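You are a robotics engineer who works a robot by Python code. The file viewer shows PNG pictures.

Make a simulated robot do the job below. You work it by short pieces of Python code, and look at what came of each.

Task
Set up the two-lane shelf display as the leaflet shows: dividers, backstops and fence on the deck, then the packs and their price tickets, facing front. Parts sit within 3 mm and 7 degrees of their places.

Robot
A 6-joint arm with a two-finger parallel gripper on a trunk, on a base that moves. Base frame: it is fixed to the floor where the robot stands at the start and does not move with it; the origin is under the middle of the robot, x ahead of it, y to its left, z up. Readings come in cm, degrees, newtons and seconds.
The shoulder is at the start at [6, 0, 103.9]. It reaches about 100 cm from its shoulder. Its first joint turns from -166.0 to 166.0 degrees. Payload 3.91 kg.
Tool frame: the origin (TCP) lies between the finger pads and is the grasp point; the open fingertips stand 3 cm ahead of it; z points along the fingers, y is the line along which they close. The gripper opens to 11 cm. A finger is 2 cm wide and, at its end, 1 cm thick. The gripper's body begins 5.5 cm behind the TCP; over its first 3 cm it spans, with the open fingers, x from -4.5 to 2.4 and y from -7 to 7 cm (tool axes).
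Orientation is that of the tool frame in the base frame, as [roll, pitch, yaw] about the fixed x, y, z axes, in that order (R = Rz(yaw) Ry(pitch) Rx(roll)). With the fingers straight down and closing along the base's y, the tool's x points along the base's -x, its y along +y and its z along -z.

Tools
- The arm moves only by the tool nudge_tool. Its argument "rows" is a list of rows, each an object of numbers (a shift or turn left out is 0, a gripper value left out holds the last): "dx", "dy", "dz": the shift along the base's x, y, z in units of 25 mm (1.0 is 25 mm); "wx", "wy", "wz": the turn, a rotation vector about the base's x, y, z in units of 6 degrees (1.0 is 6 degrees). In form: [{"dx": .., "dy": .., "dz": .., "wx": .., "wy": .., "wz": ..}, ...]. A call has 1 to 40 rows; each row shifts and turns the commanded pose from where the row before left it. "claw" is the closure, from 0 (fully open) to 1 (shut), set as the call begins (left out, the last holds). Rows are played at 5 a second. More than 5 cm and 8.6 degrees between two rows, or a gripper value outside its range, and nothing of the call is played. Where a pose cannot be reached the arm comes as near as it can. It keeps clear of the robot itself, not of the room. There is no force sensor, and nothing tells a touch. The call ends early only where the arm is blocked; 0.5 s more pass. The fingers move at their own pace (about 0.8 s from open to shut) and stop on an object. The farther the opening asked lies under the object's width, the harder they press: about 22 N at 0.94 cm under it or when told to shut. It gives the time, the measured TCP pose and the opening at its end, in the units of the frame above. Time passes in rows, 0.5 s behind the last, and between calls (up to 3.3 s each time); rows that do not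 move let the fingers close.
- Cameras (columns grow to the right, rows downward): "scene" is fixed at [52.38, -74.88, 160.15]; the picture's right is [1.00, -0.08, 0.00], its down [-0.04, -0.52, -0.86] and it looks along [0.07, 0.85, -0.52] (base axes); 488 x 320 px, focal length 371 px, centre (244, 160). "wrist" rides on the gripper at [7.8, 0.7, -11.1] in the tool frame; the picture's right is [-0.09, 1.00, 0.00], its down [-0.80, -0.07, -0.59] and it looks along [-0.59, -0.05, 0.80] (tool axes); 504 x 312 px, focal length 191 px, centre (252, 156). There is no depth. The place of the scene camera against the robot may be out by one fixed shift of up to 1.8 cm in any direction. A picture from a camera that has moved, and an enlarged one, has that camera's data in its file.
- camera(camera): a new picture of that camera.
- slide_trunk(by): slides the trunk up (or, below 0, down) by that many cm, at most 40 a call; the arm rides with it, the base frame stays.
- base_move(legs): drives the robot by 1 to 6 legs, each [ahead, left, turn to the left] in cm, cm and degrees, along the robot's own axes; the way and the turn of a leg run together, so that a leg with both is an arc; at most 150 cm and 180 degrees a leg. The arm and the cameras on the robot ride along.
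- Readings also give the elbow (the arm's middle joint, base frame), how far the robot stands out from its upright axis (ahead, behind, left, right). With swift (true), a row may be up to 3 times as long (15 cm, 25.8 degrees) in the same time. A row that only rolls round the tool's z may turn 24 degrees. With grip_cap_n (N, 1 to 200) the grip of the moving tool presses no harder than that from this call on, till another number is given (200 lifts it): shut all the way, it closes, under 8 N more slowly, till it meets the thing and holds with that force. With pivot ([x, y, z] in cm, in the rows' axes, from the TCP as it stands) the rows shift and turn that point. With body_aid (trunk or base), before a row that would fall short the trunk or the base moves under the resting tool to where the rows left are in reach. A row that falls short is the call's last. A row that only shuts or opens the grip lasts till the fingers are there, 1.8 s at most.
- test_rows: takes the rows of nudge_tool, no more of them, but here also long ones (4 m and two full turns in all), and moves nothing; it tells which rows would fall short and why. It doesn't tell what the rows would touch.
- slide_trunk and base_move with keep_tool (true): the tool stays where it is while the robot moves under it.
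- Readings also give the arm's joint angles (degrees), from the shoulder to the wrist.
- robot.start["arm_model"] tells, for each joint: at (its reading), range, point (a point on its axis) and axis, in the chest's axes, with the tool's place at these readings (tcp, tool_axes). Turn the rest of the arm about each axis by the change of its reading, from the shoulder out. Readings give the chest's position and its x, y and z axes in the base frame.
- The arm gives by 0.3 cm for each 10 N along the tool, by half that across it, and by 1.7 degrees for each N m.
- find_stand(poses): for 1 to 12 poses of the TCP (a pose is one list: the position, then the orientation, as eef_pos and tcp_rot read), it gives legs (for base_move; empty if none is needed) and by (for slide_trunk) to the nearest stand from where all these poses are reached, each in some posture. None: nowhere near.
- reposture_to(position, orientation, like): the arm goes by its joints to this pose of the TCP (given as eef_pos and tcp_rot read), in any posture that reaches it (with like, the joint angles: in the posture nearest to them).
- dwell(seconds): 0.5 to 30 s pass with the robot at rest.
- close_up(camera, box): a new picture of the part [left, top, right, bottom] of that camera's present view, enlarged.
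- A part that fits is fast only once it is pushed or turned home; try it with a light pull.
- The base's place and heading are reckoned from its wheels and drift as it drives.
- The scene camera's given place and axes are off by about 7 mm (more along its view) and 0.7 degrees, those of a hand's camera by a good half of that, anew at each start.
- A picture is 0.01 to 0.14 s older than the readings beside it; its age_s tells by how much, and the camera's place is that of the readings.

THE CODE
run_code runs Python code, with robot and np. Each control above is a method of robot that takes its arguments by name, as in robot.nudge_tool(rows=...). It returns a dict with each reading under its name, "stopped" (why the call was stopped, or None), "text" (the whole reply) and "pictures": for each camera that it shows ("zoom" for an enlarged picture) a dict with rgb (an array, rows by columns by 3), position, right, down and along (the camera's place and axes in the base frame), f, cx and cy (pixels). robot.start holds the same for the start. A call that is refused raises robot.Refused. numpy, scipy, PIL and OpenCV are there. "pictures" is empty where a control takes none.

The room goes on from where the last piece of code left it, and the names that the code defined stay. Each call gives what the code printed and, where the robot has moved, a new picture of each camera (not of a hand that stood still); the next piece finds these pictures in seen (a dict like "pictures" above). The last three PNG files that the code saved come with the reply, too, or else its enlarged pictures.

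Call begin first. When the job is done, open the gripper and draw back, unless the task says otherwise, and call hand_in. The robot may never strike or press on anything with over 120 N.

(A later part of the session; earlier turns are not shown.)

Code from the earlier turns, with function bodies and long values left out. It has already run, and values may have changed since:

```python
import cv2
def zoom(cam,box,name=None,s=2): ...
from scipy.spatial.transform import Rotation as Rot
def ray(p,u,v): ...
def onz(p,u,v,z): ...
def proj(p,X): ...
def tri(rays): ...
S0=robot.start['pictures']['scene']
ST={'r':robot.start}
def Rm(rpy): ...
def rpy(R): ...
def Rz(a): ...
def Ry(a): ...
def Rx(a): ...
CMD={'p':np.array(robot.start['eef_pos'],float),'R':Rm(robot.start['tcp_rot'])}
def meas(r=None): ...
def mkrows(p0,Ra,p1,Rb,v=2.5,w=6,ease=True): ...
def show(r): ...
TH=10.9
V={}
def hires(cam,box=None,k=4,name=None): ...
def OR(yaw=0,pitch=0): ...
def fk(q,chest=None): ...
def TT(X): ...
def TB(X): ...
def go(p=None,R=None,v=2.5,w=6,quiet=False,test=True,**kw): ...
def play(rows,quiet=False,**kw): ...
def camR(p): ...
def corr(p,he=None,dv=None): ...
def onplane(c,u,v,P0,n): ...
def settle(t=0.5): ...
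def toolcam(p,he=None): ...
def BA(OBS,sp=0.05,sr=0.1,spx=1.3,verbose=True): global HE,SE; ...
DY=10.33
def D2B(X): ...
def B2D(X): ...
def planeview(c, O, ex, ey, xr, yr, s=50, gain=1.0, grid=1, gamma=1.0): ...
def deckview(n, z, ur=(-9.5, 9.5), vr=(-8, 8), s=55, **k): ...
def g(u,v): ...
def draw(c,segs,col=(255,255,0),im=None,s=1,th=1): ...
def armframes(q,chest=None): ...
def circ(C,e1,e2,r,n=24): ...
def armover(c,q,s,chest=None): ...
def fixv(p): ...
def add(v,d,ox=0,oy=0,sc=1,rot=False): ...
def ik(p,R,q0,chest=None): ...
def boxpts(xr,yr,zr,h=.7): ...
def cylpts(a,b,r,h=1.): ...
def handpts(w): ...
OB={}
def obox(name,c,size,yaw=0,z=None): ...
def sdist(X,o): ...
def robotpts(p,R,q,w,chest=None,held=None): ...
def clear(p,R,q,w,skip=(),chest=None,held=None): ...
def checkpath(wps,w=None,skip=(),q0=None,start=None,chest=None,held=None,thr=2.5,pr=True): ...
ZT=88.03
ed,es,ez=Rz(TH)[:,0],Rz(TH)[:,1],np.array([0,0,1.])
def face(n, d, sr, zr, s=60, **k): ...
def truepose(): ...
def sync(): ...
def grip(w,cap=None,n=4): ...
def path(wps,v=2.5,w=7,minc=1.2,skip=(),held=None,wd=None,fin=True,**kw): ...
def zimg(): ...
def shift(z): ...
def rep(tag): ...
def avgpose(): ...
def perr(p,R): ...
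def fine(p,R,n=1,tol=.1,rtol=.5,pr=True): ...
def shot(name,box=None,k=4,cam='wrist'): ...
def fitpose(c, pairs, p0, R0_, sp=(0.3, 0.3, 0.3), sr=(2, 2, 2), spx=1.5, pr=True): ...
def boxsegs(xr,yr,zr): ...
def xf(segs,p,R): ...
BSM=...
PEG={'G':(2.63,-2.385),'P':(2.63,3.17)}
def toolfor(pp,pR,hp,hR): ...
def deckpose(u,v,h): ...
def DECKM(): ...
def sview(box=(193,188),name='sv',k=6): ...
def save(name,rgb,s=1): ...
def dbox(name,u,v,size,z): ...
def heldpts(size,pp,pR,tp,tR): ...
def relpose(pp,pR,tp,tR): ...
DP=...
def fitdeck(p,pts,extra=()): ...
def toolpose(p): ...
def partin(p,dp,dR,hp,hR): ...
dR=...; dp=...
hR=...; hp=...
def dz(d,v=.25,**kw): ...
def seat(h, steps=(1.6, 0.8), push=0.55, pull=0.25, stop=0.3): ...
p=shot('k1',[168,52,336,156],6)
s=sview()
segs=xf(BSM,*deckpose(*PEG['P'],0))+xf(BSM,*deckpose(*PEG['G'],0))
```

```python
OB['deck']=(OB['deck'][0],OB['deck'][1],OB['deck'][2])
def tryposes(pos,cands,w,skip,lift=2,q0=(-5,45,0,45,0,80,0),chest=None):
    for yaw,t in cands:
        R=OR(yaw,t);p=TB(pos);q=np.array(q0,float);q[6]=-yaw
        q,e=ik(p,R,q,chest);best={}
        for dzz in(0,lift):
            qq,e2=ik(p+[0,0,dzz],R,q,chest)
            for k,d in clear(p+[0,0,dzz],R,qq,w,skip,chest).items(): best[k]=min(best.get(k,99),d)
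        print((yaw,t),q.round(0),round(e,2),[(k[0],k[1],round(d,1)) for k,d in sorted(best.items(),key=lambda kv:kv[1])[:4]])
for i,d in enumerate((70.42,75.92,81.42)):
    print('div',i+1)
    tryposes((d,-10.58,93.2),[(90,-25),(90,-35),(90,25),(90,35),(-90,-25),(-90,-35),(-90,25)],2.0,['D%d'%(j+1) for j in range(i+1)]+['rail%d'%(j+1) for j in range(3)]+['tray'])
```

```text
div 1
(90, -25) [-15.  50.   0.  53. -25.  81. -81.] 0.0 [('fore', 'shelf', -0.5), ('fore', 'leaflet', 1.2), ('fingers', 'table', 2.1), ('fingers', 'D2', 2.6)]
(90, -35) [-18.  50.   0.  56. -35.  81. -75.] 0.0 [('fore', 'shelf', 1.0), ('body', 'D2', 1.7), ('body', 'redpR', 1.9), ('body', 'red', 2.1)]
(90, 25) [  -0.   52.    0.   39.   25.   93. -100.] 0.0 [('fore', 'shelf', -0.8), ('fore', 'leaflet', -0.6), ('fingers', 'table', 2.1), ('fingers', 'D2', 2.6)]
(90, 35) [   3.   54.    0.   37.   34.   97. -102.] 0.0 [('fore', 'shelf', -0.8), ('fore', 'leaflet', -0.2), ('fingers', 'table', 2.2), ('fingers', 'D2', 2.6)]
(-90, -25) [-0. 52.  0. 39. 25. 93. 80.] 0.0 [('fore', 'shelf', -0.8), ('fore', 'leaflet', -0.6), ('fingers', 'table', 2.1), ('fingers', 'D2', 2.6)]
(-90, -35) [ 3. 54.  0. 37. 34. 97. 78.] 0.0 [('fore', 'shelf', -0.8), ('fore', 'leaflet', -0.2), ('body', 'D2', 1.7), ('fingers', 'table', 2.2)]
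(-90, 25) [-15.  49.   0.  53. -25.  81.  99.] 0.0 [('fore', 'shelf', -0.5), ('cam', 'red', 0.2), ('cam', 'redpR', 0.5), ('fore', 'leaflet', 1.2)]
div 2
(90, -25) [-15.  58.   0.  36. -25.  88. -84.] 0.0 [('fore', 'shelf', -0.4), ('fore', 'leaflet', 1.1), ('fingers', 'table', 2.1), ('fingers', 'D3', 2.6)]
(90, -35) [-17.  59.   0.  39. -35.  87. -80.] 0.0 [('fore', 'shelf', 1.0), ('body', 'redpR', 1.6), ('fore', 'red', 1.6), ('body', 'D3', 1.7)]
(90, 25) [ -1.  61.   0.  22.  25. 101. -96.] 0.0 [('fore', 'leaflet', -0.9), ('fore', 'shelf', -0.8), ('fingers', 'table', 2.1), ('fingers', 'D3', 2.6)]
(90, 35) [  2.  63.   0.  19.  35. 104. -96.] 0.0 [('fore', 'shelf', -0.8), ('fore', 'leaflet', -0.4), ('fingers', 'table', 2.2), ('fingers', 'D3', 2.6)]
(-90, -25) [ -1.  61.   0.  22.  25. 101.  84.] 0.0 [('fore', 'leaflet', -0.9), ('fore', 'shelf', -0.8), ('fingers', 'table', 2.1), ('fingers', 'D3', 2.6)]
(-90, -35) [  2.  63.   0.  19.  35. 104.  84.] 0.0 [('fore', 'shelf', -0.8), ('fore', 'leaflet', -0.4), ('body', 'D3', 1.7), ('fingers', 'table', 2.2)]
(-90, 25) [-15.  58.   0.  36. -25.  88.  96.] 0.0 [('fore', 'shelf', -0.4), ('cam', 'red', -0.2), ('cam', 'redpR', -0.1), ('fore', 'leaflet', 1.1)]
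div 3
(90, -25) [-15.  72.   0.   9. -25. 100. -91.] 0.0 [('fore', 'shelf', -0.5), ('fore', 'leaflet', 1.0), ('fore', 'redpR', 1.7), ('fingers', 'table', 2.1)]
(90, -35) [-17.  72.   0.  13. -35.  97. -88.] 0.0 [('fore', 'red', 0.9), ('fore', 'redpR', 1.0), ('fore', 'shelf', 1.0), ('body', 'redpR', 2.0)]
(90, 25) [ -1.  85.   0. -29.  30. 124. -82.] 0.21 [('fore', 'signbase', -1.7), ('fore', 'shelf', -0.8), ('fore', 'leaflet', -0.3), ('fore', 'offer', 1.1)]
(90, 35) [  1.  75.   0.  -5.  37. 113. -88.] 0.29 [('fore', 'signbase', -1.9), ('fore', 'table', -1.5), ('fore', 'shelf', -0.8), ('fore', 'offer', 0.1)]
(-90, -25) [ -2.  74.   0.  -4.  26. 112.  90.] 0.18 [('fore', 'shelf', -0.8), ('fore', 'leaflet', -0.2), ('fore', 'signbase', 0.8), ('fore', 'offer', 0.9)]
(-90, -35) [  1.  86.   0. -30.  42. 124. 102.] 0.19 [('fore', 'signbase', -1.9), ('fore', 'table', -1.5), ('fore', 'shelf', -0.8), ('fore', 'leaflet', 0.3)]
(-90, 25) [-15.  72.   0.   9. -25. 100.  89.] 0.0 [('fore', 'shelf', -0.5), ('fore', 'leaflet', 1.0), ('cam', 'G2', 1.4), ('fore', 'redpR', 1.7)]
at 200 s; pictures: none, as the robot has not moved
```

```python
cs=corr(V['s1']);cw=corr(V['w2b'])
for a,b in [((83,395),(608,794)),((81,418),(610,768)),((171,372),(705,776)),((361,230),(970,862))]:
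    X,e=tri([ray(cw,*a),ray(cs,b[0]+900,b[1]+100)]);print(TT(X),e)
# shelf lower front edge further left, seen from the wrist
for uv in [(280,390),(1240,335),(1500,316)]:
    print('edge on d=70.3',TT(onplane(cw,*uv,TB([70.3,0,0]),ed)))
for uv in [(900+400,100+573),(900+200,100+349),(900+55,100+178)]:
    print('scene edge on z=119.6',TT(onz(cs,*uv,119.6)))
save('a.png',face('w2',74.9,(0,22),(88,103),45));
save('b.png',V['w2b']['rgb'][250:450,1150:],3)
save('c.png',draw(cs,[(TB([70.3,-44.5,119.6]),TB([70.3,42,119.6]))])[200:1000,900:1700])
```

```text
[ 70.02 -44.81 119.49] [0.09856385381934353, 0.09856385381933566]
[ 69.92 -44.7  120.77] [0.10077705717625327, 0.10077705717623688]
[ 74.68 -44.65 119.33] [0.022105199957051236, 0.022105199957053907]
[ 91.47 -44.42 110.12] [0.005055416737770626, 0.005055416737790071]
edge on d=70.3 [ 70.3  -32.88 119.82]
edge on d=70.3 [ 70.3   21.32 119.7 ]
edge on d=70.3 [ 70.3   34.54 119.47]
scene edge on z=119.6 [ 69.37 -27.54 119.6 ]
scene edge on z=119.6 [ 68.95   0.74 119.6 ]
scene edge on z=119.6 [ 69.02  38.01 119.6 ]
at 200 s; pictures: a.png, b.png, c.png
```

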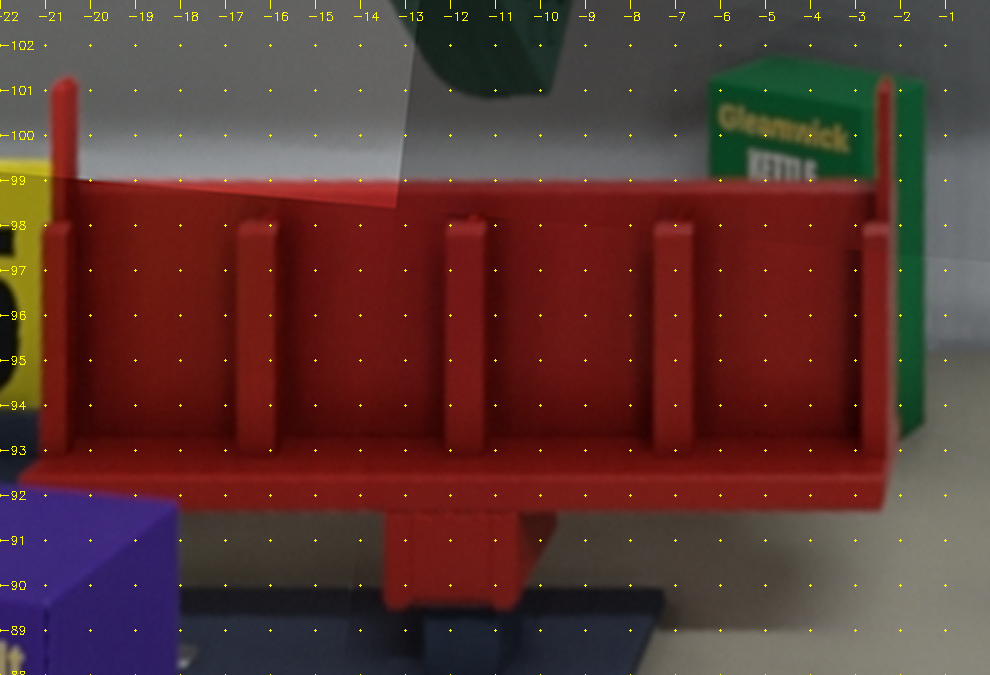

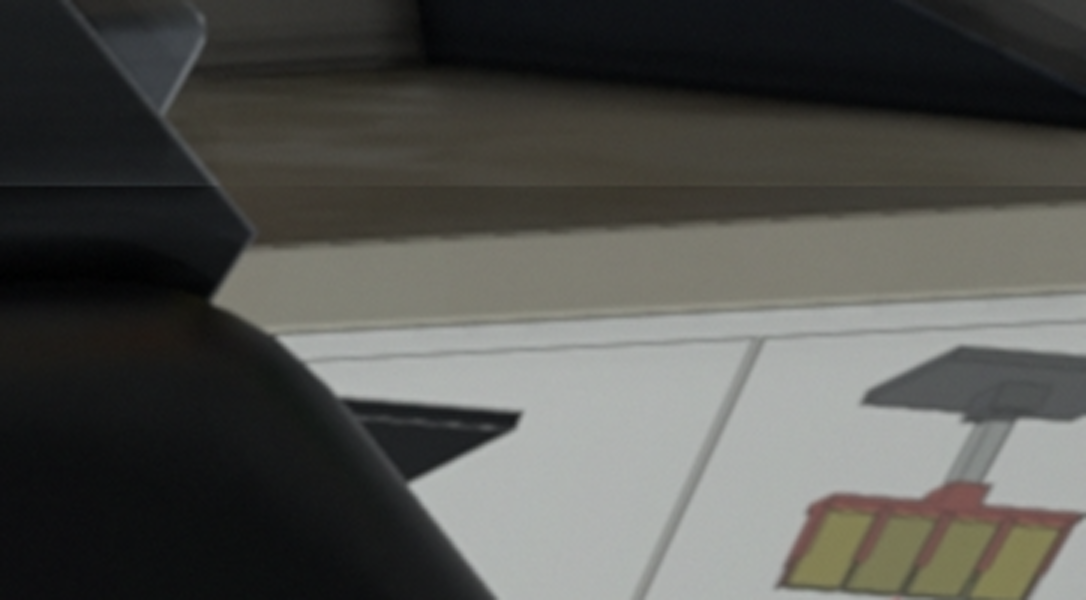

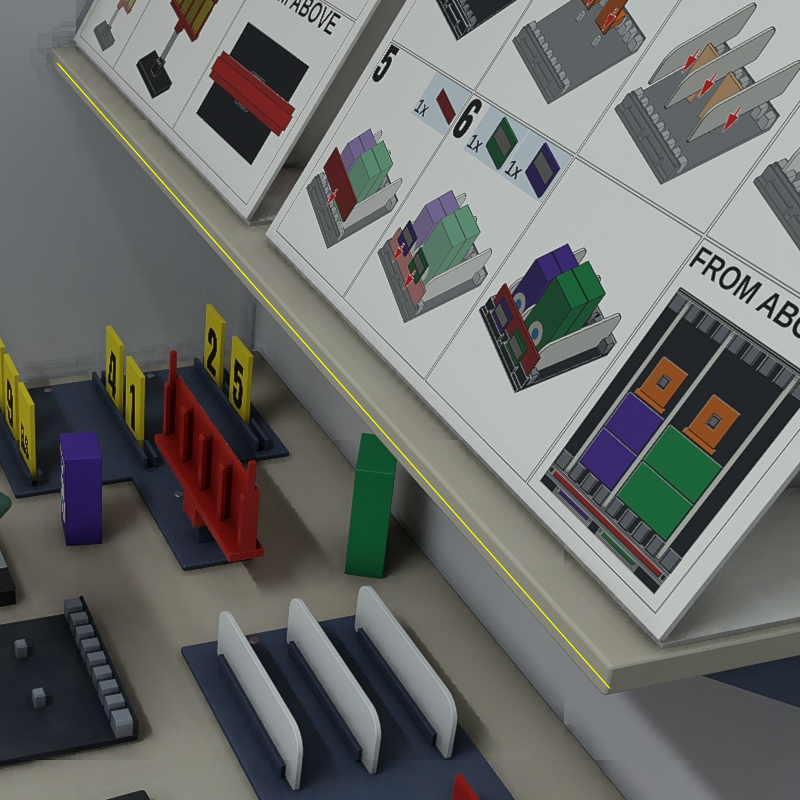

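```python
obox('shelf',(84.7,0),(30,90),0,(119.3,121.0));obox('wallB',(101.5,0),(20,300),0,(0,200))
ch0=np.array(ST['r']['chest position'])
def worst(pos,yaw,t,w,skip,lift,chest,q0=(-15,50,0,45,-30,80,0)):
    R=OR(yaw,t);p=TB(pos);q=np.array(q0,float);q[6]=-yaw
    q,e=ik(p,R,q,chest);best={}
    for dzz in(0,lift):
        qq,e2=ik(p+[0,0,dzz],R,q,chest)
        for k,d in clear(p+[0,0,dzz],R,qq,w,skip,chest).items(): best[k]=min(best.get(k,99),d)
    b=sorted(best.items(),key=lambda kv:kv[1])
    return (b[0][1] if e<.05 else -9),q.round(0),[(k[0],k[1],round(d,1)) for k,d in b[:3]]
for i,d in enumerate((70.42,75.92,81.42)):
    print('div',i+1)
    sk=['D%d'%(j+1) for j in range(i+1)]+['rail%d'%(j+1) for j in range(3)]+['tray','table']
    out=[]
    for dzt in(0,8,14,20):
        for t in(-30,-33,-36,-39,-42):
            for s_ in(-9.6,-11,-13):
                m,q,b=worst((d,s_,93.1),90,t,2.0,sk,1.5,ch0+[0,0,dzt]);out.append((round(m,2),dzt,t,s_,q,b))
    for dzt in(0,8,14,20):
        for o in sorted([o for o in out if o[1]==dzt],key=lambda o:-o[0])[:2]: print(o)
```

```text
div 1
(1.5, 0, -36, -11, array([-17.,  51.,   0.,  56., -36.,  80., -75.]), [('body', 'D2', 1.5), ('fore', 'shelf', 1.6), ('body', 'redpR', 2.2)])
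(1.5, 0, -36, -13, array([-16.,  51.,   0.,  56., -37.,  79., -76.]), [('body', 'D2', 1.5), ('fore', 'shelf', 1.6), ('fingers', 'D2', 2.6)])
(1.5, 8, -36, -11, array([-17.,  55.,   0.,  61., -38.,  72., -69.]), [('body', 'D2', 1.5), ('fore', 'shelf', 1.6), ('body', 'redpR', 2.2)])
(1.5, 8, -36, -13, array([-16.,  55.,   0.,  61., -38.,  71., -70.]), [('body', 'D2', 1.5), ('fore', 'shelf', 1.6), ('fingers', 'D2', 2.6)])
(1.5, 14, -36, -11, array([-17.,  60.,   0.,  63., -39.,  67., -65.]), [('body', 'D2', 1.5), ('fore', 'shelf', 1.6), ('body', 'redpR', 2.2)])
(1.5, 14, -36, -13, array([-15.,  60.,   0.,  64., -40.,  66., -66.]), [('body', 'D2', 1.5), ('fore', 'shelf', 1.6), ('fingers', 'D2', 2.6)])
(1.5, 20, -36, -11, array([-17.,  65.,   0.,  64., -41.,  63., -61.]), [('body', 'D2', 1.5), ('fore', 'shelf', 1.7), ('body', 'redpR', 2.2)])
(1.5, 20, -36, -13, array([-15.,  65.,   0.,  64., -42.,  62., -62.]), [('body', 'D2', 1.5), ('fore', 'shelf', 1.7), ('fingers', 'D2', 2.6)])
div 2
(1.24, 0, -36, -11, array([-17.,  59.,   0.,  40., -36.,  86., -80.]), [('fore', 'red', 1.2), ('fore', 'redpR', 1.5), ('body', 'D3', 1.5)])
(1.03, 0, -33, -9.6, array([-18.,  59.,   0.,  39., -33.,  87., -80.]), [('fore', 'shelf', 1.0), ('body', 'redpR', 1.1), ('body', 'red', 1.6)])
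(1.5, 8, -36, -11, array([-17.,  63.,   0.,  46., -37.,  79., -74.]), [('body', 'D3', 1.5), ('fore', 'red', 1.5), ('fore', 'shelf', 1.6)])
(1.07, 8, -33, -9.6, array([-17.,  62.,   0.,  45., -33.,  79., -75.]), [('fore', 'shelf', 1.1), ('body', 'redpR', 1.1), ('body', 'red', 1.6)])
(1.5, 14, -36, -11, array([-17.,  67.,   0.,  48., -37.,  74., -70.]), [('body', 'D3', 1.5), ('fore', 'shelf', 1.6), ('fore', 'red', 1.6)])
(1.07, 14, -33, -9.6, array([-17.,  66.,   0.,  47., -34.,  74., -71.]), [('fore', 'shelf', 1.1), ('body', 'redpR', 1.1), ('body', 'red', 1.6)])
(1.5, 20, -36, -11, array([-17.,  71.,   0.,  49., -39.,  69., -67.]), [('body', 'D3', 1.5), ('fore', 'shelf', 1.6), ('body', 'redpR', 1.7)])
(1.12, 20, -33, -9.6, array([-17.,  71.,   0.,  49., -35.,  69., -68.]), [('fore', 'shelf', 1.1), ('body', 'redpR', 1.1), ('body', 'red', 1.6)])
div 3
(1.02, 0, -33, -9.6, array([-17.,  72.,   0.,  12., -33.,  98., -88.]), [('fore', 'shelf', 1.0), ('fore', 'red', 1.3), ('body', 'redpR', 1.3)])
(0.74, 0, -33, -11, array([-16.,  72.,   0.,  13., -33.,  97., -89.]), [('fore', 'redpR', 0.7), ('fore', 'shelf', 1.0), ('fore', 'red', 1.3)])
(1.55, 8, -36, -11, array([-16.,  73.,   0.,  24., -36.,  88., -81.]), [('fore', 'shelf', 1.5), ('fore', 'redpR', 1.6), ('fore', 'red', 1.7)])
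(1.03, 8, -33, -9.6, array([-17.,  73.,   0.,  23., -33.,  88., -82.]), [('fore', 'shelf', 1.0), ('body', 'redpR', 1.3), ('body', 'red', 1.6)])
(1.57, 14, -36, -11, array([-16.,  76.,   0.,  27., -36.,  82., -78.]), [('fore', 'shelf', 1.6), ('fore', 'red', 2.0), ('fore', 'redpR', 2.1)])
(1.14, 14, -39, -11, array([-17.,  76.,   0.,  28., -39.,  83., -76.]), [('fore', 'red', 1.1), ('fore', 'redpR', 1.8), ('body', 'redpR', 2.0)])
(1.58, 20, -36, -11, array([-16.,  80.,   0.,  29., -37.,  78., -74.]), [('fore', 'shelf', 1.6), ('fore', 'red', 2.1), ('body', 'redpR', 2.3)])
(1.26, 20, -39, -11, array([-17.,  81.,   0.,  29., -40.,  79., -73.]), [('fore', 'red', 1.3), ('fore', 'redpR', 2.0), ('body', 'redpR', 2.0)])
at 200 s; pictures: none, as the robot has not moved
```

```python
r=robot.slide_trunk(by=14,keep_tool=True);ST['r']=r;settle();sync();print(ST['r']['chest position'])
ch0=np.array(ST['r']['chest position'])
dbox('BGf',2.62,-2.385,(2.8,2.8),(0,1.5));dbox('BPf',2.62,3.17,(2.8,2.8),(0,1.5))
dbox('BG',1.01,-2.385,(.4,3.2),(0,6.15));dbox('BP',1.01,3.17,(.4,3.2),(0,6.15))
for i,d in enumerate((70.42,75.92,81.42)):
    print('div',i+1)
    sk=['D%d'%(j+1) for j in range(i+1)]+['rail%d'%(j+1) for j in range(3)]+['tray','table']
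    for t in(-31,-33,-35,-37):
        print(t,[worst((d,s_,93.1),90,t,2.0,sk,1.5,ch0)[2][:2] for s_ in(-13.4,)])
for v in(5.55,.79,-5.55):
    for t in(-33,-36):
      for u in(-1.5,-2.1,-2.7):
        pos=TT(D2B([u,v,93.1]))
        print(v,t,u,worst(pos,DY-TH,t,1.2,['deck','table'],2.5,ch0,q0=(-15,40,0,70,0,90,0))[1:])
```

```text
[0.16, -0.02, 103.92]
div 1
-31 [[('fore', 'shelf', 0.8), ('body', 'D2', 2.1)]]
-33 [[('fore', 'shelf', 1.1), ('body', 'D2', 1.9)]]
-35 [[('fore', 'shelf', 1.4), ('body', 'D2', 1.6)]]
-37 [[('body', 'D2', 1.4), ('fore', 'shelf', 1.8)]]
div 2
-31 [[('fore', 'shelf', 0.7), ('fore', 'redpR', 1.1)]]
-33 [[('fore', 'redpR', 0.8), ('fore', 'shelf', 1.1)]]
-35 [[('fore', 'redpR', 0.6), ('fore', 'shelf', 1.4)]]
-37 [[('fore', 'redpR', 0.3), ('fore', 'red', 1.3)]]
div 3
-31 [[('fore', 'shelf', 0.7), ('fore', 'redpR', 1.5)]]
-33 [[('fore', 'shelf', 1.0), ('fore', 'redpR', 1.3)]]
-35 [[('fore', 'redpR', 0.9), ('fore', 'shelf', 1.4)]]
-37 [[('fore', 'redpR', 0.7), ('fore', 'shelf', 1.8)]]
5.55 -33 -1.5 (array([-21.,  51.,   0.,  73.,   6.,  89.,   9.]), [('fingers', 'BP', 0.1), ('body', 'BP', 2.6), ('body', 'BG', 2.6)])
5.55 -33 -2.1 (array([-21.,  50.,   0.,  74.,   6.,  88.,   9.]), [('fingers', 'BP', 0.5), ('body', 'BP', 2.3), ('body', 'BG', 2.3)])
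5.55 -33 -2.7 (array([-21.,  50.,   0.,  75.,   6.,  88.,   9.]), [('fingers', 'BP', 1.0), ('body', 'BP', 2.0), ('body', 'BG', 2.0)])
5.55 -36 -1.5 (array([-21.,  52.,   0.,  71.,   6.,  92.,   9.]), [('fingers', 'BP', 0.1), ('body', 'BP', 2.6), ('body', 'BG', 2.6)])
5.55 -36 -2.1 (array([-21.,  52.,   0.,  72.,   6.,  92.,   9.]), [('fingers', 'BP', 0.3), ('body', 'BP', 2.2), ('body', 'BG', 2.2)])
5.55 -36 -2.7 (array([-21.,  51.,   0.,  74.,   6.,  91.,   9.]), [('fingers', 'BP', 0.8), ('body', 'BP', 1.9), ('body', 'BG', 1.9)])
0.79 -33 -1.5 (array([-16.,  51.,   0.,  74.,   3.,  89.,   5.]), [('fingers', 'BG', 0.1), ('fingers', 'BP', 0.1), ('body', 'BG', 2.6)])
0.79 -33 -2.1 (array([-16.,  50.,   0.,  75.,   3.,  88.,   5.]), [('fingers', 'BG', 0.5), ('fingers', 'BP', 0.5), ('body', 'BP', 2.3)])
0.79 -33 -2.7 (array([-17.,  50.,   0.,  76.,   3.,  87.,   5.]), [('fingers', 'BP', 1.0), ('fingers', 'BG', 1.0), ('body', 'BP', 2.0)])
0.79 -36 -1.5 (array([-16.,  52.,   0.,  72.,   4.,  92.,   5.]), [('fingers', 'BP', 0.1), ('fingers', 'BG', 0.1), ('body', 'BP', 2.6)])
0.79 -36 -2.1 (array([-16.,  52.,   0.,  73.,   4.,  91.,   5.]), [('fingers', 'BP', 0.3), ('fingers', 'BG', 0.3), ('body', 'BP', 2.2)])
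0.79 -36 -2.7 (array([-16.,  51.,   0.,  74.,   4.,  91.,   5.]), [('fingers', 'BG', 0.8), ('fingers', 'BP', 0.8), ('body', 'BP', 1.9)])
-5.55 -33 -1.5 (array([-10.,  51.,   0.,  73.,  -0.,  88.,  -0.]), [('fingers', 'BG', 0.1), ('fingers', 'signbase', 2.5), ('body', 'BG', 2.6)])
-5.55 -33 -2.1 (array([-10.,  51.,   0.,  75.,  -0.,  88.,  -0.]), [('fingers', 'BG', 0.5), ('body', 'BG', 2.3), ('body', 'BP', 2.3)])
-5.55 -33 -2.7 (array([-10.,  50.,   0.,  76.,  -0.,  87.,  -0.]), [('fingers', 'BG', 1.0), ('body', 'BG', 2.0), ('body', 'BP', 2.0)])
-5.55 -36 -1.5 (array([-10.,  53.,   0.,  72.,  -0.,  92.,  -0.]), [('fingers', 'BG', 0.1), ('fingers', 'signbase', 2.4), ('body', 'BG', 2.6)])
-5.55 -36 -2.1 (array([-10.,  52.,   0.,  73.,  -0.,  91.,  -0.]), [('fingers', 'BG', 0.3), ('body', 'BG', 2.2), ('body', 'BP', 2.2)])
-5.55 -36 -2.7 (array([-10.,  51.,   0.,  74.,  -0.,  90.,  -0.]), [('fingers', 'BG', 0.8), ('body', 'BG', 1.9), ('body', 'BP', 1.9)])
at 203 s; pictures: scene, wrist
```

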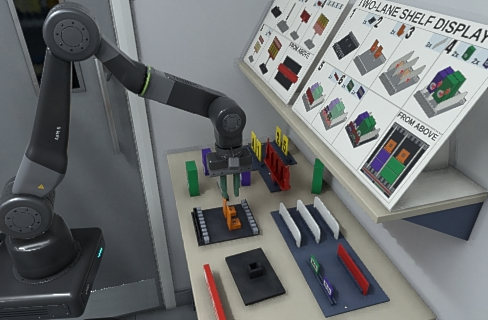

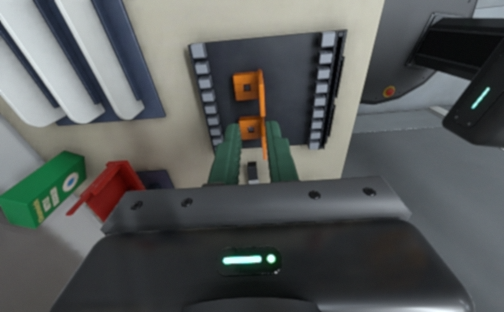

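```python
grip(2.2)
def DR(t): return OR(90,-t)
d=70.42
wpA=(TB([d,-14.8,97.2]),DR(47))
wps=[(TB([54,-8,103]),DR(15)),(TB([58,-14.8,100]),DR(47)),(TB([63,-14.8,97.4]),DR(47))]
checkpath(wps+[wpA,(TB([d,-14.5,95.0]),DR(41)),(TB([d,-14.2,93.1]),DR(36))],skip=(('fingers','D1'),('fingers','rail1'),('fingers','tray')))
path(wps)
s=sview((200,70),'arm1',2.5)
c=corr(s);im=np.clip(255*(c['rgb']/255.)**.7,0,255).astype(np.uint8);im=cv2.resize(im,None,fx=2,fy=2,interpolation=cv2.INTER_CUBIC);save('b.png',im)
for k,X in robotpts(*avgpose(),ST['r']['joint angles'],2.2).items():
    for u,v in proj(c,X)*2: cv2.circle(im,(int(u),int(v)),0,(255,255,0),-1)
save('a.png',im)
```

```text
width 2.23
q end [-14.38  59.51   0.    63.68 -40.04  65.59 -66.55] | min|q5| 62.1 | limit margin 43.6
  close: [('fore', 'shelf', 1.5, 3, 0.8), ('body', 'D1', 1.5, 5, 1.0), ('body', 'D2', 1.5, 5, 1.0), ('fingers', 'table', 2.1, 5, 1.0), ('fingers', 'D2', 2.5, 5, 1.0)]
q end [-16.13  50.31   0.    81.52 -52.75  66.07 -54.29] | min|q5| 62.1 | limit margin 48.9
  close: []
fine 1 err(table) [-0.12 -0.15  0.07] [ 0.12  0.09 -0.09]
t 210.6 pos [64.54, -2.81, 97.52] rot [179.9, -46.9, -79.2] w 2.23 q [-16.0, 50.1, 0.0, 81.7, -52.7, 66.1, -54.4] stop None
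at 211 s; pictures: scene, wrist, b.png, a.png
```

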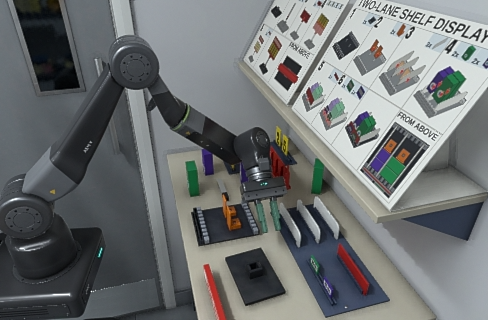

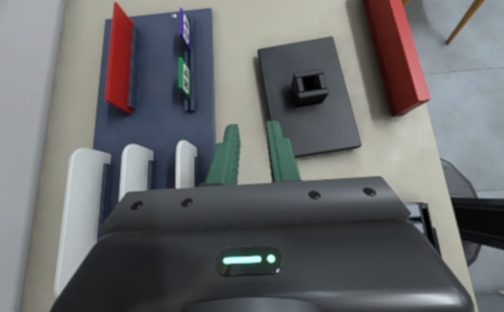

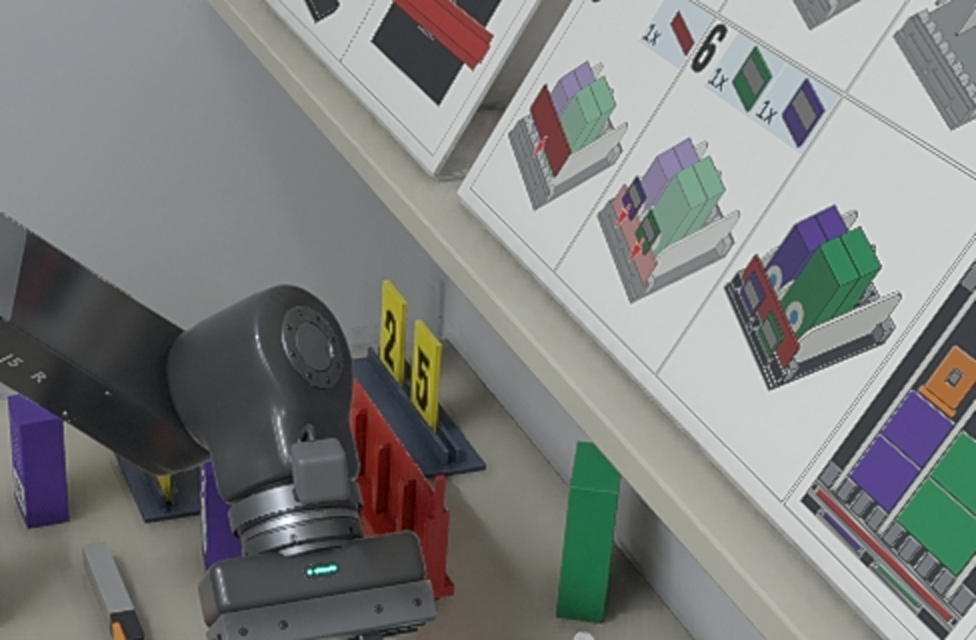

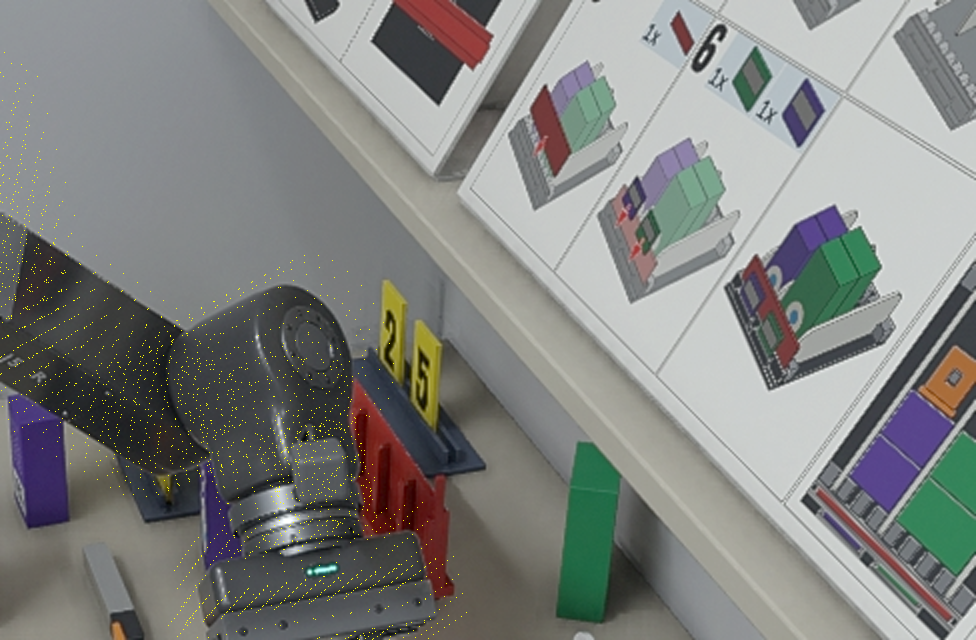

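```python
DVM=boxsegs((-7.32,7.32),(-.2,.2),(0,4.8))
def divpose(d,s=-10.58): return TB([d,s,88.63]),Rz(TH+90)   # local x = +s
SKD=lambda n:(('fingers',n),('fingers','rail1'),('fingers','rail2'),('fingers','rail3'),('fingers','tray'),('fingers','table'))
path([wpA],skip=SKD('D1'),v=1.5)
p=shot('dv1a',[168,52,336,208],6)
save('a.png',draw(corr(p),xf(DVM,*divpose(70.42))+xf(DVM,*divpose(75.92))))
```

```text
q end [-15.73  58.39   0.    64.53 -50.2   71.39 -61.98] | min|q5| 67.0 | limit margin 43.6
  close: [('fore', 'shelf', 1.5, 0, 0.8)]
fine 1 err(table) [ 0.02 -0.04 -0.03] [ 0.12  0.11 -0.06]
t 213.6 pos [71.85, -1.22, 97.1] rot [179.9, -46.9, -79.2] w 2.23 q [-15.7, 58.2, 0.0, 64.5, -50.1, 71.5, -62.1] stop None
at 214 s; pictures: scene, wrist, a.png
```

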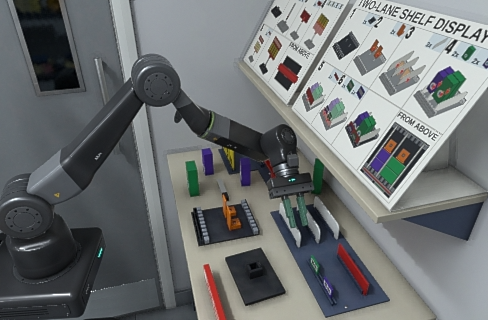

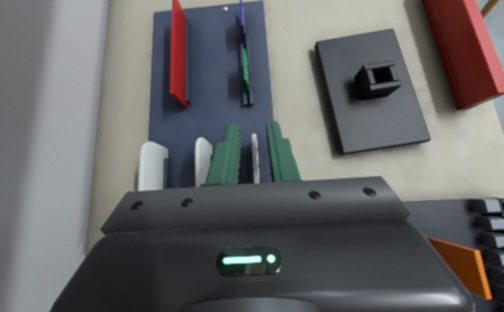

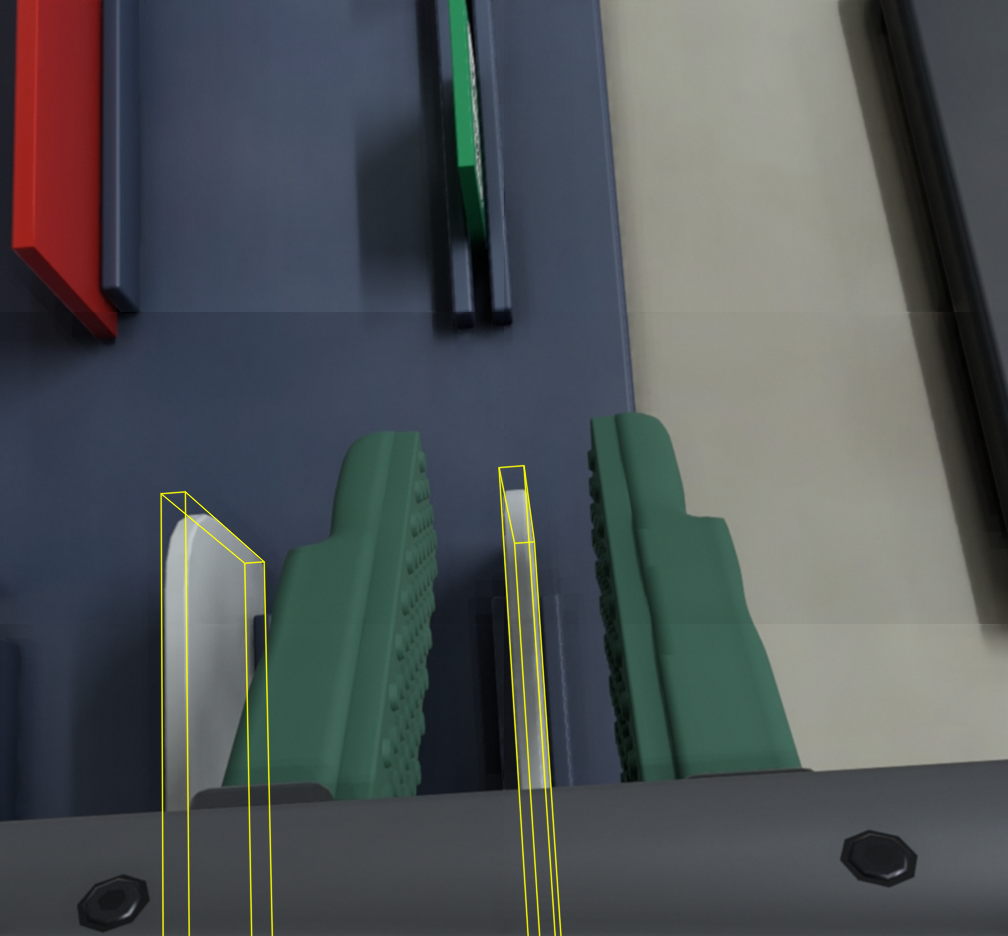

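```python
pg=TB([70.40,-14.2,93.1]);RD=DR(36)
path([(TB([70.40,-14.5,95.0]),DR(41)),(pg,RD)],skip=SKD('D1'),v=1,w=3)
grip(0,n=6);settle()
tp,tR=avgpose();tp=(tp+pg)/2
hp,hR=relpose(*divpose(70.42),tp,tR);hp[1]=0;print(hp,rpy(hR))
p=shot('dv1g',[210,104,294,208],6)
OB.pop('D1')
held=hp+boxpts((-7.32,7.32),(-.2,.2),(0,4.8),.6)@hR.T
dz(1.65,v=.4)
s=sview((255,190));save('a.png',s['rgb'],2)
p=shot('dv1h',[210,104,294,208],6);save('b.png',np.hstack([draw(toolcam(q),xf(DVM,hp,hR)) for q in(V['dv1g'],p)]))
```

```text
q end [-14.34  59.42   0.    63.97 -40.11  65.42 -66.44] | min|q5| 65.4 | limit margin 45.4
  close: [('body', 'D1', 1.5, 1, 1.0), ('body', 'D2', 1.5, 1, 1.0), ('fore', 'shelf', 1.8, 0, 0.5)]
fine 0 err(table) [0.03 0.06 0.03] [-0.16  0.01 -0.05]
t 216.3 pos [71.73, -0.54, 93.11] rot [-179.9, -36.2, -79.2] w 2.23 q [-14.4, 59.3, 0.0, 63.8, -40.3, 65.6, -66.3] stop None
width 0.31
[-5.57  0.    1.47] [179.93  36.16 179.98]
dz 1.65 z cmd 94.75 err(deck) [0.07 0.03 0.11] [-0.18  0.08 -0.01] w 0.31
at 221 s; pictures: scene, wrist, a.png, b.png
```

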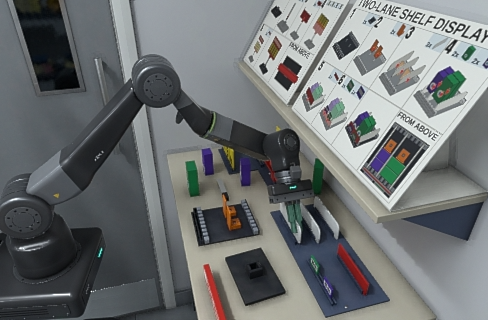

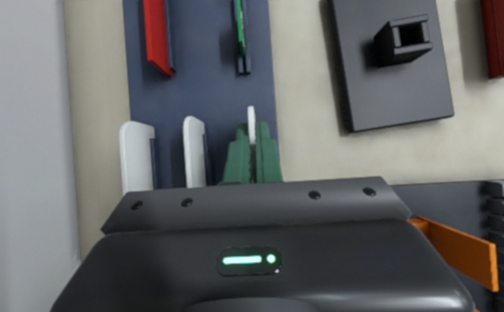

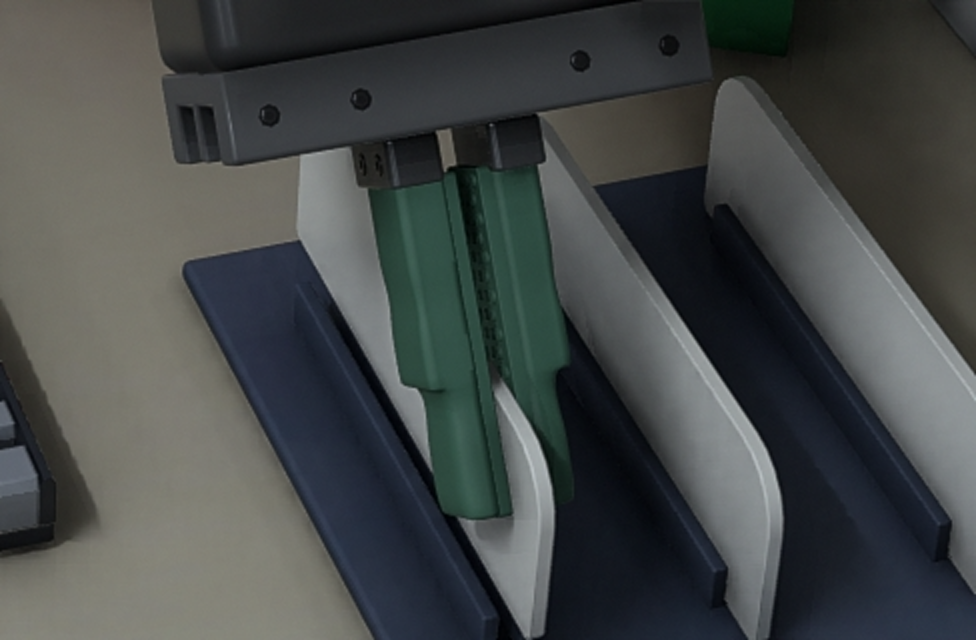

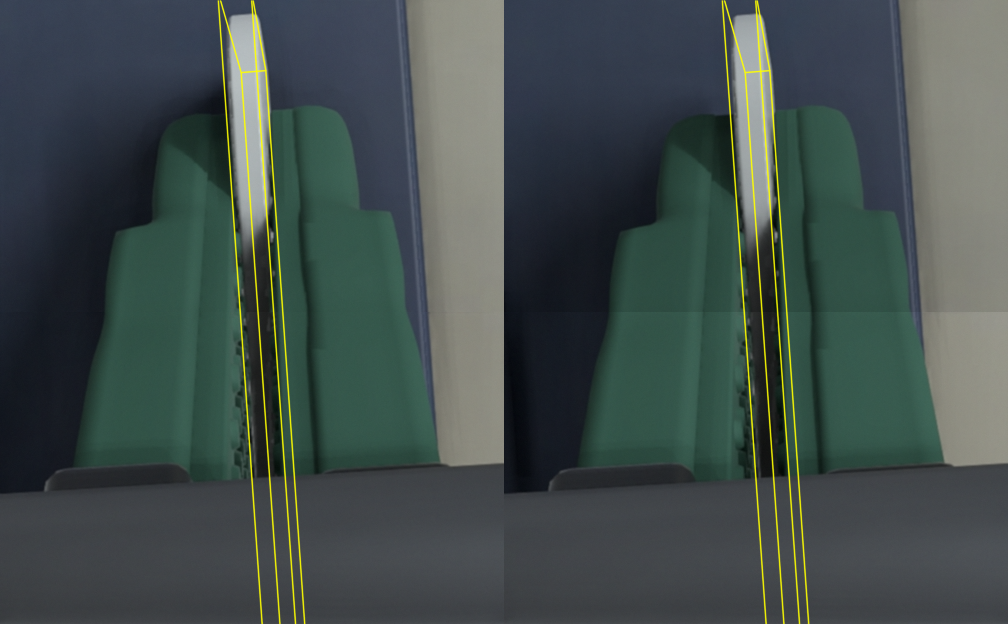

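```python
hp[1]=.04
UD=0.70
def divplace(v,h,du=0): return toolfor(*deckpose(UD+du,v,h),hp,hR)
def carry_div(v,d0):
    c=TT(CMD['p'])
    wps=[(TB([66,c[1],c[2]]),RD),(TB([64,c[1]-1,c[2]+1.5]),RD),(TB([59,c[1]-1,102]),RD),divplace(v,8.5,-6),divplace(v,2.8,-1),divplace(v,2.5)]
    return wps
wps=carry_div(5.55,70.4)
SKH=(('held','rail1'),('held','rail2'),('held','rail3'),('held','tray'),('held','deck'),('held','BP'),('held','BPf'),('held','BG'),('held','BGf'))
checkpath(wps,held=held,skip=SKH[:4])
path(wps,held=held,skip=SKH,v=1.5,w=6,minc=1.0)
s=sview((186,180));p=shot('dv1p',[168,52,336,208],6)
def divover(s,p,h=None):
    tp,tR=toolpose(p)
    save('a.png',draw(corr(s),xf(DVM,tp+tR@hp,tR@hR),col=(0,255,255),s=2,im=draw(corr(s),xf(DECKM(),*deckpose(0,0,0)),s=2)))
    save('b.png',s['rgb'],2);save('c.png',draw(toolcam(p),xf(DVM,hp,hR),col=(0,255,255),im=draw(corr(p),xf(DECKM(),*deckpose(0,0,0)))))
divover(s,p)
```

```text
q end [-21.15  48.59   0.    73.57   6.47  93.49   9.11] | min|q5| 61.6 | limit margin 18.7
  close: [('held', 'BP', 0.5, 4, 1.0), ('held', 'signbase', 0.8, 1, 1.0), ('held', 'deck', 1.0, 5, 1.0), ('fingers', 'signbase', 1.1, 1, 0.5), ('held', 'BPf', 1.2, 5, 1.0), ('fore', 'shelf', 1.5, 0, 0.33), ('fingers', 'rail1', 1.9, 0, 0.33), ('held', 'table', 2.3, 0, 1.0), ('fingers', 'deck', 2.4, 5, 1.0), ('fingers', 'BP', 2.5, 5, 1.0)]
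q end [-21.15  48.59   0.    73.57   6.47  93.49   9.11] | min|q5| 61.6 | limit margin 18.7
  close: [('held', 'signbase', 0.8, 1, 1.0), ('fingers', 'signbase', 1.1, 1, 0.5), ('fore', 'shelf', 1.5, 0, 0.33), ('fingers', 'rail1', 1.9, 0, 0.33), ('held', 'table', 2.3, 0, 1.0), ('fingers', 'deck', 2.4, 5, 1.0), ('fingers', 'BP', 2.5, 5, 1.0)]
Traceback (most recent call last):
  File "code51", line 11, in <module>
    path(wps,held=held,skip=SKH,v=1.5,w=6,minc=1.0)
    ~~~~^^^^^^^^^^^^^^^^^^^^^^^^^^^^^^^^^^^^^^^^^^^
  File "code27", line 31, in path
    if m<minc: raise RuntimeError('too close %.2f'%m)
               ^^^^^^^^^^^^^^^^^^^^^^^^^^^^^^^^^^^^^^
RuntimeError: too close 0.80
at 221 s; pictures: none, as the robot has not moved
```

```python
def carry_div(v,d0):
    c=TT(CMD['p'])
    wps=[(TB([67,c[1],c[2]]),RD),(TB([65,c[1],c[2]+2.2]),RD),(TB([59,c[1],102]),RD),divplace(v,8.5,-6),divplace(v,7,-5),divplace(v,2.8,-1),divplace(v,2.5)]
    return wps
wps=carry_div(5.55,70.4)
path(wps,held=held,skip=SKH,v=1.5,w=6,minc=1.0)
s=sview((186,180));p=shot('dv1p',[168,52,336,208],6)
def divover(s,p,h=None):
    tp,tR=toolpose(p)
    save('a.png',draw(corr(s),xf(DVM,tp+tR@hp,tR@hR),col=(0,255,255),s=2,im=draw(corr(s),xf(DECKM(),*deckpose(0,0,0)),s=2)))
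    save('b.png',s['rgb'],2);save('c.png',draw(toolcam(p),xf(DVM,hp,hR),col=(0,255,255),im=draw(corr(p),xf(DECKM(),*deckpose(0,0,0)))))
divover(s,p)
```

```text
q end [-21.15  48.59   0.    73.57   6.47  93.49   9.11] | min|q5| 63.5 | limit margin 18.7
  close: [('fore', 'shelf', 0.7, 1, 1.0), ('held', 'signbase', 1.7, 2, 0.17), ('fingers', 'rail1', 1.9, 0, 0.33), ('fingers', 'signbase', 2.1, 1, 0.5), ('held', 'table', 2.3, 0, 1.0), ('fingers', 'deck', 2.4, 6, 1.0), ('fingers', 'BP', 2.5, 6, 1.0)]
Traceback (most recent call last):
  File "code52", line 6, in <module>
    path(wps,held=held,skip=SKH,v=1.5,w=6,minc=1.0)
    ~~~~^^^^^^^^^^^^^^^^^^^^^^^^^^^^^^^^^^^^^^^^^^^
  File "code27", line 31, in path
    if m<minc: raise RuntimeError('too close %.2f'%m)
               ^^^^^^^^^^^^^^^^^^^^^^^^^^^^^^^^^^^^^^
RuntimeError: too close 0.74
at 221 s; pictures: none, as the robot has not moved
```

```python
def carry_div(v,d0):
    c=TT(CMD['p'])
    wps=[(TB([67,c[1],c[2]]),RD),(TB([64,c[1]+1,c[2]+1.6]),RD),(TB([62,c[1]+1,c[2]+4]),RD),(TB([58,c[1]+1,102]),RD),divplace(v,8.5,-6),divplace(v,7,-5),divplace(v,2.8,-1),divplace(v,2.5)]
    return wps
wps=carry_div(5.55,70.4)
path(wps,held=held,skip=SKH,v=1.5,w=6,minc=1.0)
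s=sview((186,180));p=shot('dv1p',[168,52,336,208],6)
def divover(s,p,h=None):
    tp,tR=toolpose(p)
    save('a.png',draw(corr(s),xf(DVM,tp+tR@hp,tR@hR),col=(0,255,255),s=2,im=draw(corr(s),xf(DECKM(),*deckpose(0,0,0)),s=2)))
    save('b.png',s['rgb'],2);save('c.png',draw(toolcam(p),xf(DVM,hp,hR),col=(0,255,255),im=draw(corr(p),xf(DECKM(),*deckpose(0,0,0)))))
divover(s,p)
```

```text
q end [-21.15  48.59   0.    73.57   6.47  93.49   9.11] | min|q5| 62.8 | limit margin 18.8
  close: [('held', 'signbase', 0.8, 1, 1.0), ('fingers', 'signbase', 1.3, 1, 0.67), ('fore', 'shelf', 1.5, 0, 0.33), ('fingers', 'rail1', 1.9, 0, 0.33), ('held', 'table', 2.3, 0, 1.0), ('fingers', 'deck', 2.4, 7, 1.0), ('fingers', 'BP', 2.5, 7, 1.0)]
Traceback (most recent call last):
  File "code53", line 6, in <module>
    path(wps,held=held,skip=SKH,v=1.5,w=6,minc=1.0)
    ~~~~^^^^^^^^^^^^^^^^^^^^^^^^^^^^^^^^^^^^^^^^^^^
  File "code27", line 31, in path
    if m<minc: raise RuntimeError('too close %.2f'%m)
               ^^^^^^^^^^^^^^^^^^^^^^^^^^^^^^^^^^^^^^
RuntimeError: too close 0.80
at 221 s; pictures: none, as the robot has not moved
```

```python
c=corr(S0);cw=corr(V['d1'])
print([TT(onz(c,u/2.5,v/2.5,89.3)) for u,v in[(563,645),(652,620),(713,727),(614,757)]])
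print(tri([ray(c,633/2.5,660/2.5),ray(corr(V['dv1a']),(378-168)*6,(73-52)*6)]))
X=tri([ray(c,633/2.5,660/2.5),ray(corr(V['dv1a']),(378-168)*6,(73-52)*6)])[0];print(TT(X))
C=np.array([TT(onz(c,u/2.5,v/2.5,89.3)) for u,v in[(563,645),(652,620),(713,727),(614,757)]]);e=C[1]-C[0]+C[2]-C[3]
obox('signbase',C.mean(0),(np.linalg.norm(e)/2+.6,np.linalg.norm(C[0]-C[3])+.6),np.degrees(np.arctan2(e[1],e[0])),(ZT,89.6));obox('signsock',TT(X),(4,4),np.degrees(np.arctan2(e[1],e[0])),(ZT,X[2]+.4))
path(wps,held=held,skip=SKH,v=1.5,w=6,minc=1.0)
s=sview((186,180));p=shot('dv1p',[168,52,336,208],6)
def divover(s,p,h=None):
    tp,tR=toolpose(p)
    save('a.png',draw(corr(s),xf(DVM,tp+tR@hp,tR@hR),col=(0,255,255),s=2,im=draw(corr(s),xf(DECKM(),*deckpose(0,0,0)),s=2)))
    save('b.png',s['rgb'],2);save('c.png',draw(toolcam(p),xf(DVM,hp,hR),col=(0,255,255),im=draw(corr(p),xf(DECKM(),*deckpose(0,0,0)))))
divover(s,p)
```

```text
[array([ 50.71, -16.79,  89.3 ]), array([ 60.45, -15.87,  89.3 ]), array([ 61.7 , -30.35,  89.3 ]), array([ 52.07, -31.03,  89.3 ])]
(array([ 59.94, -12.25,  92.02]), [0.4548181962560078, 0.4548181962560097])
[ 56.54 -23.37  92.02]
q end [-21.15  48.59   0.    73.57   6.47  93.49   9.11] | min|q5| 62.8 | limit margin 18.8
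  close: [('fore', 'shelf', 1.5, 0, 0.33), ('fingers', 'rail1', 1.9, 0, 0.33), ('held', 'table', 2.3, 0, 1.0), ('fingers', 'deck', 2.4, 7, 1.0), ('fingers', 'BP', 2.5, 7, 1.0)]
fine 1 err(table) [0.01 0.05 0.01] [-0.04  0.05  0.05]
t 234.8 pos [49.17, 12.4, 95.58] rot [-180.0, -36.2, -169.7] w 0.31 q [-21.3, 48.6, 0.0, 73.4, 6.5, 93.6, 9.3] stop None
at 235 s; pictures: scene, wrist, a.png, b.png, c.png
```

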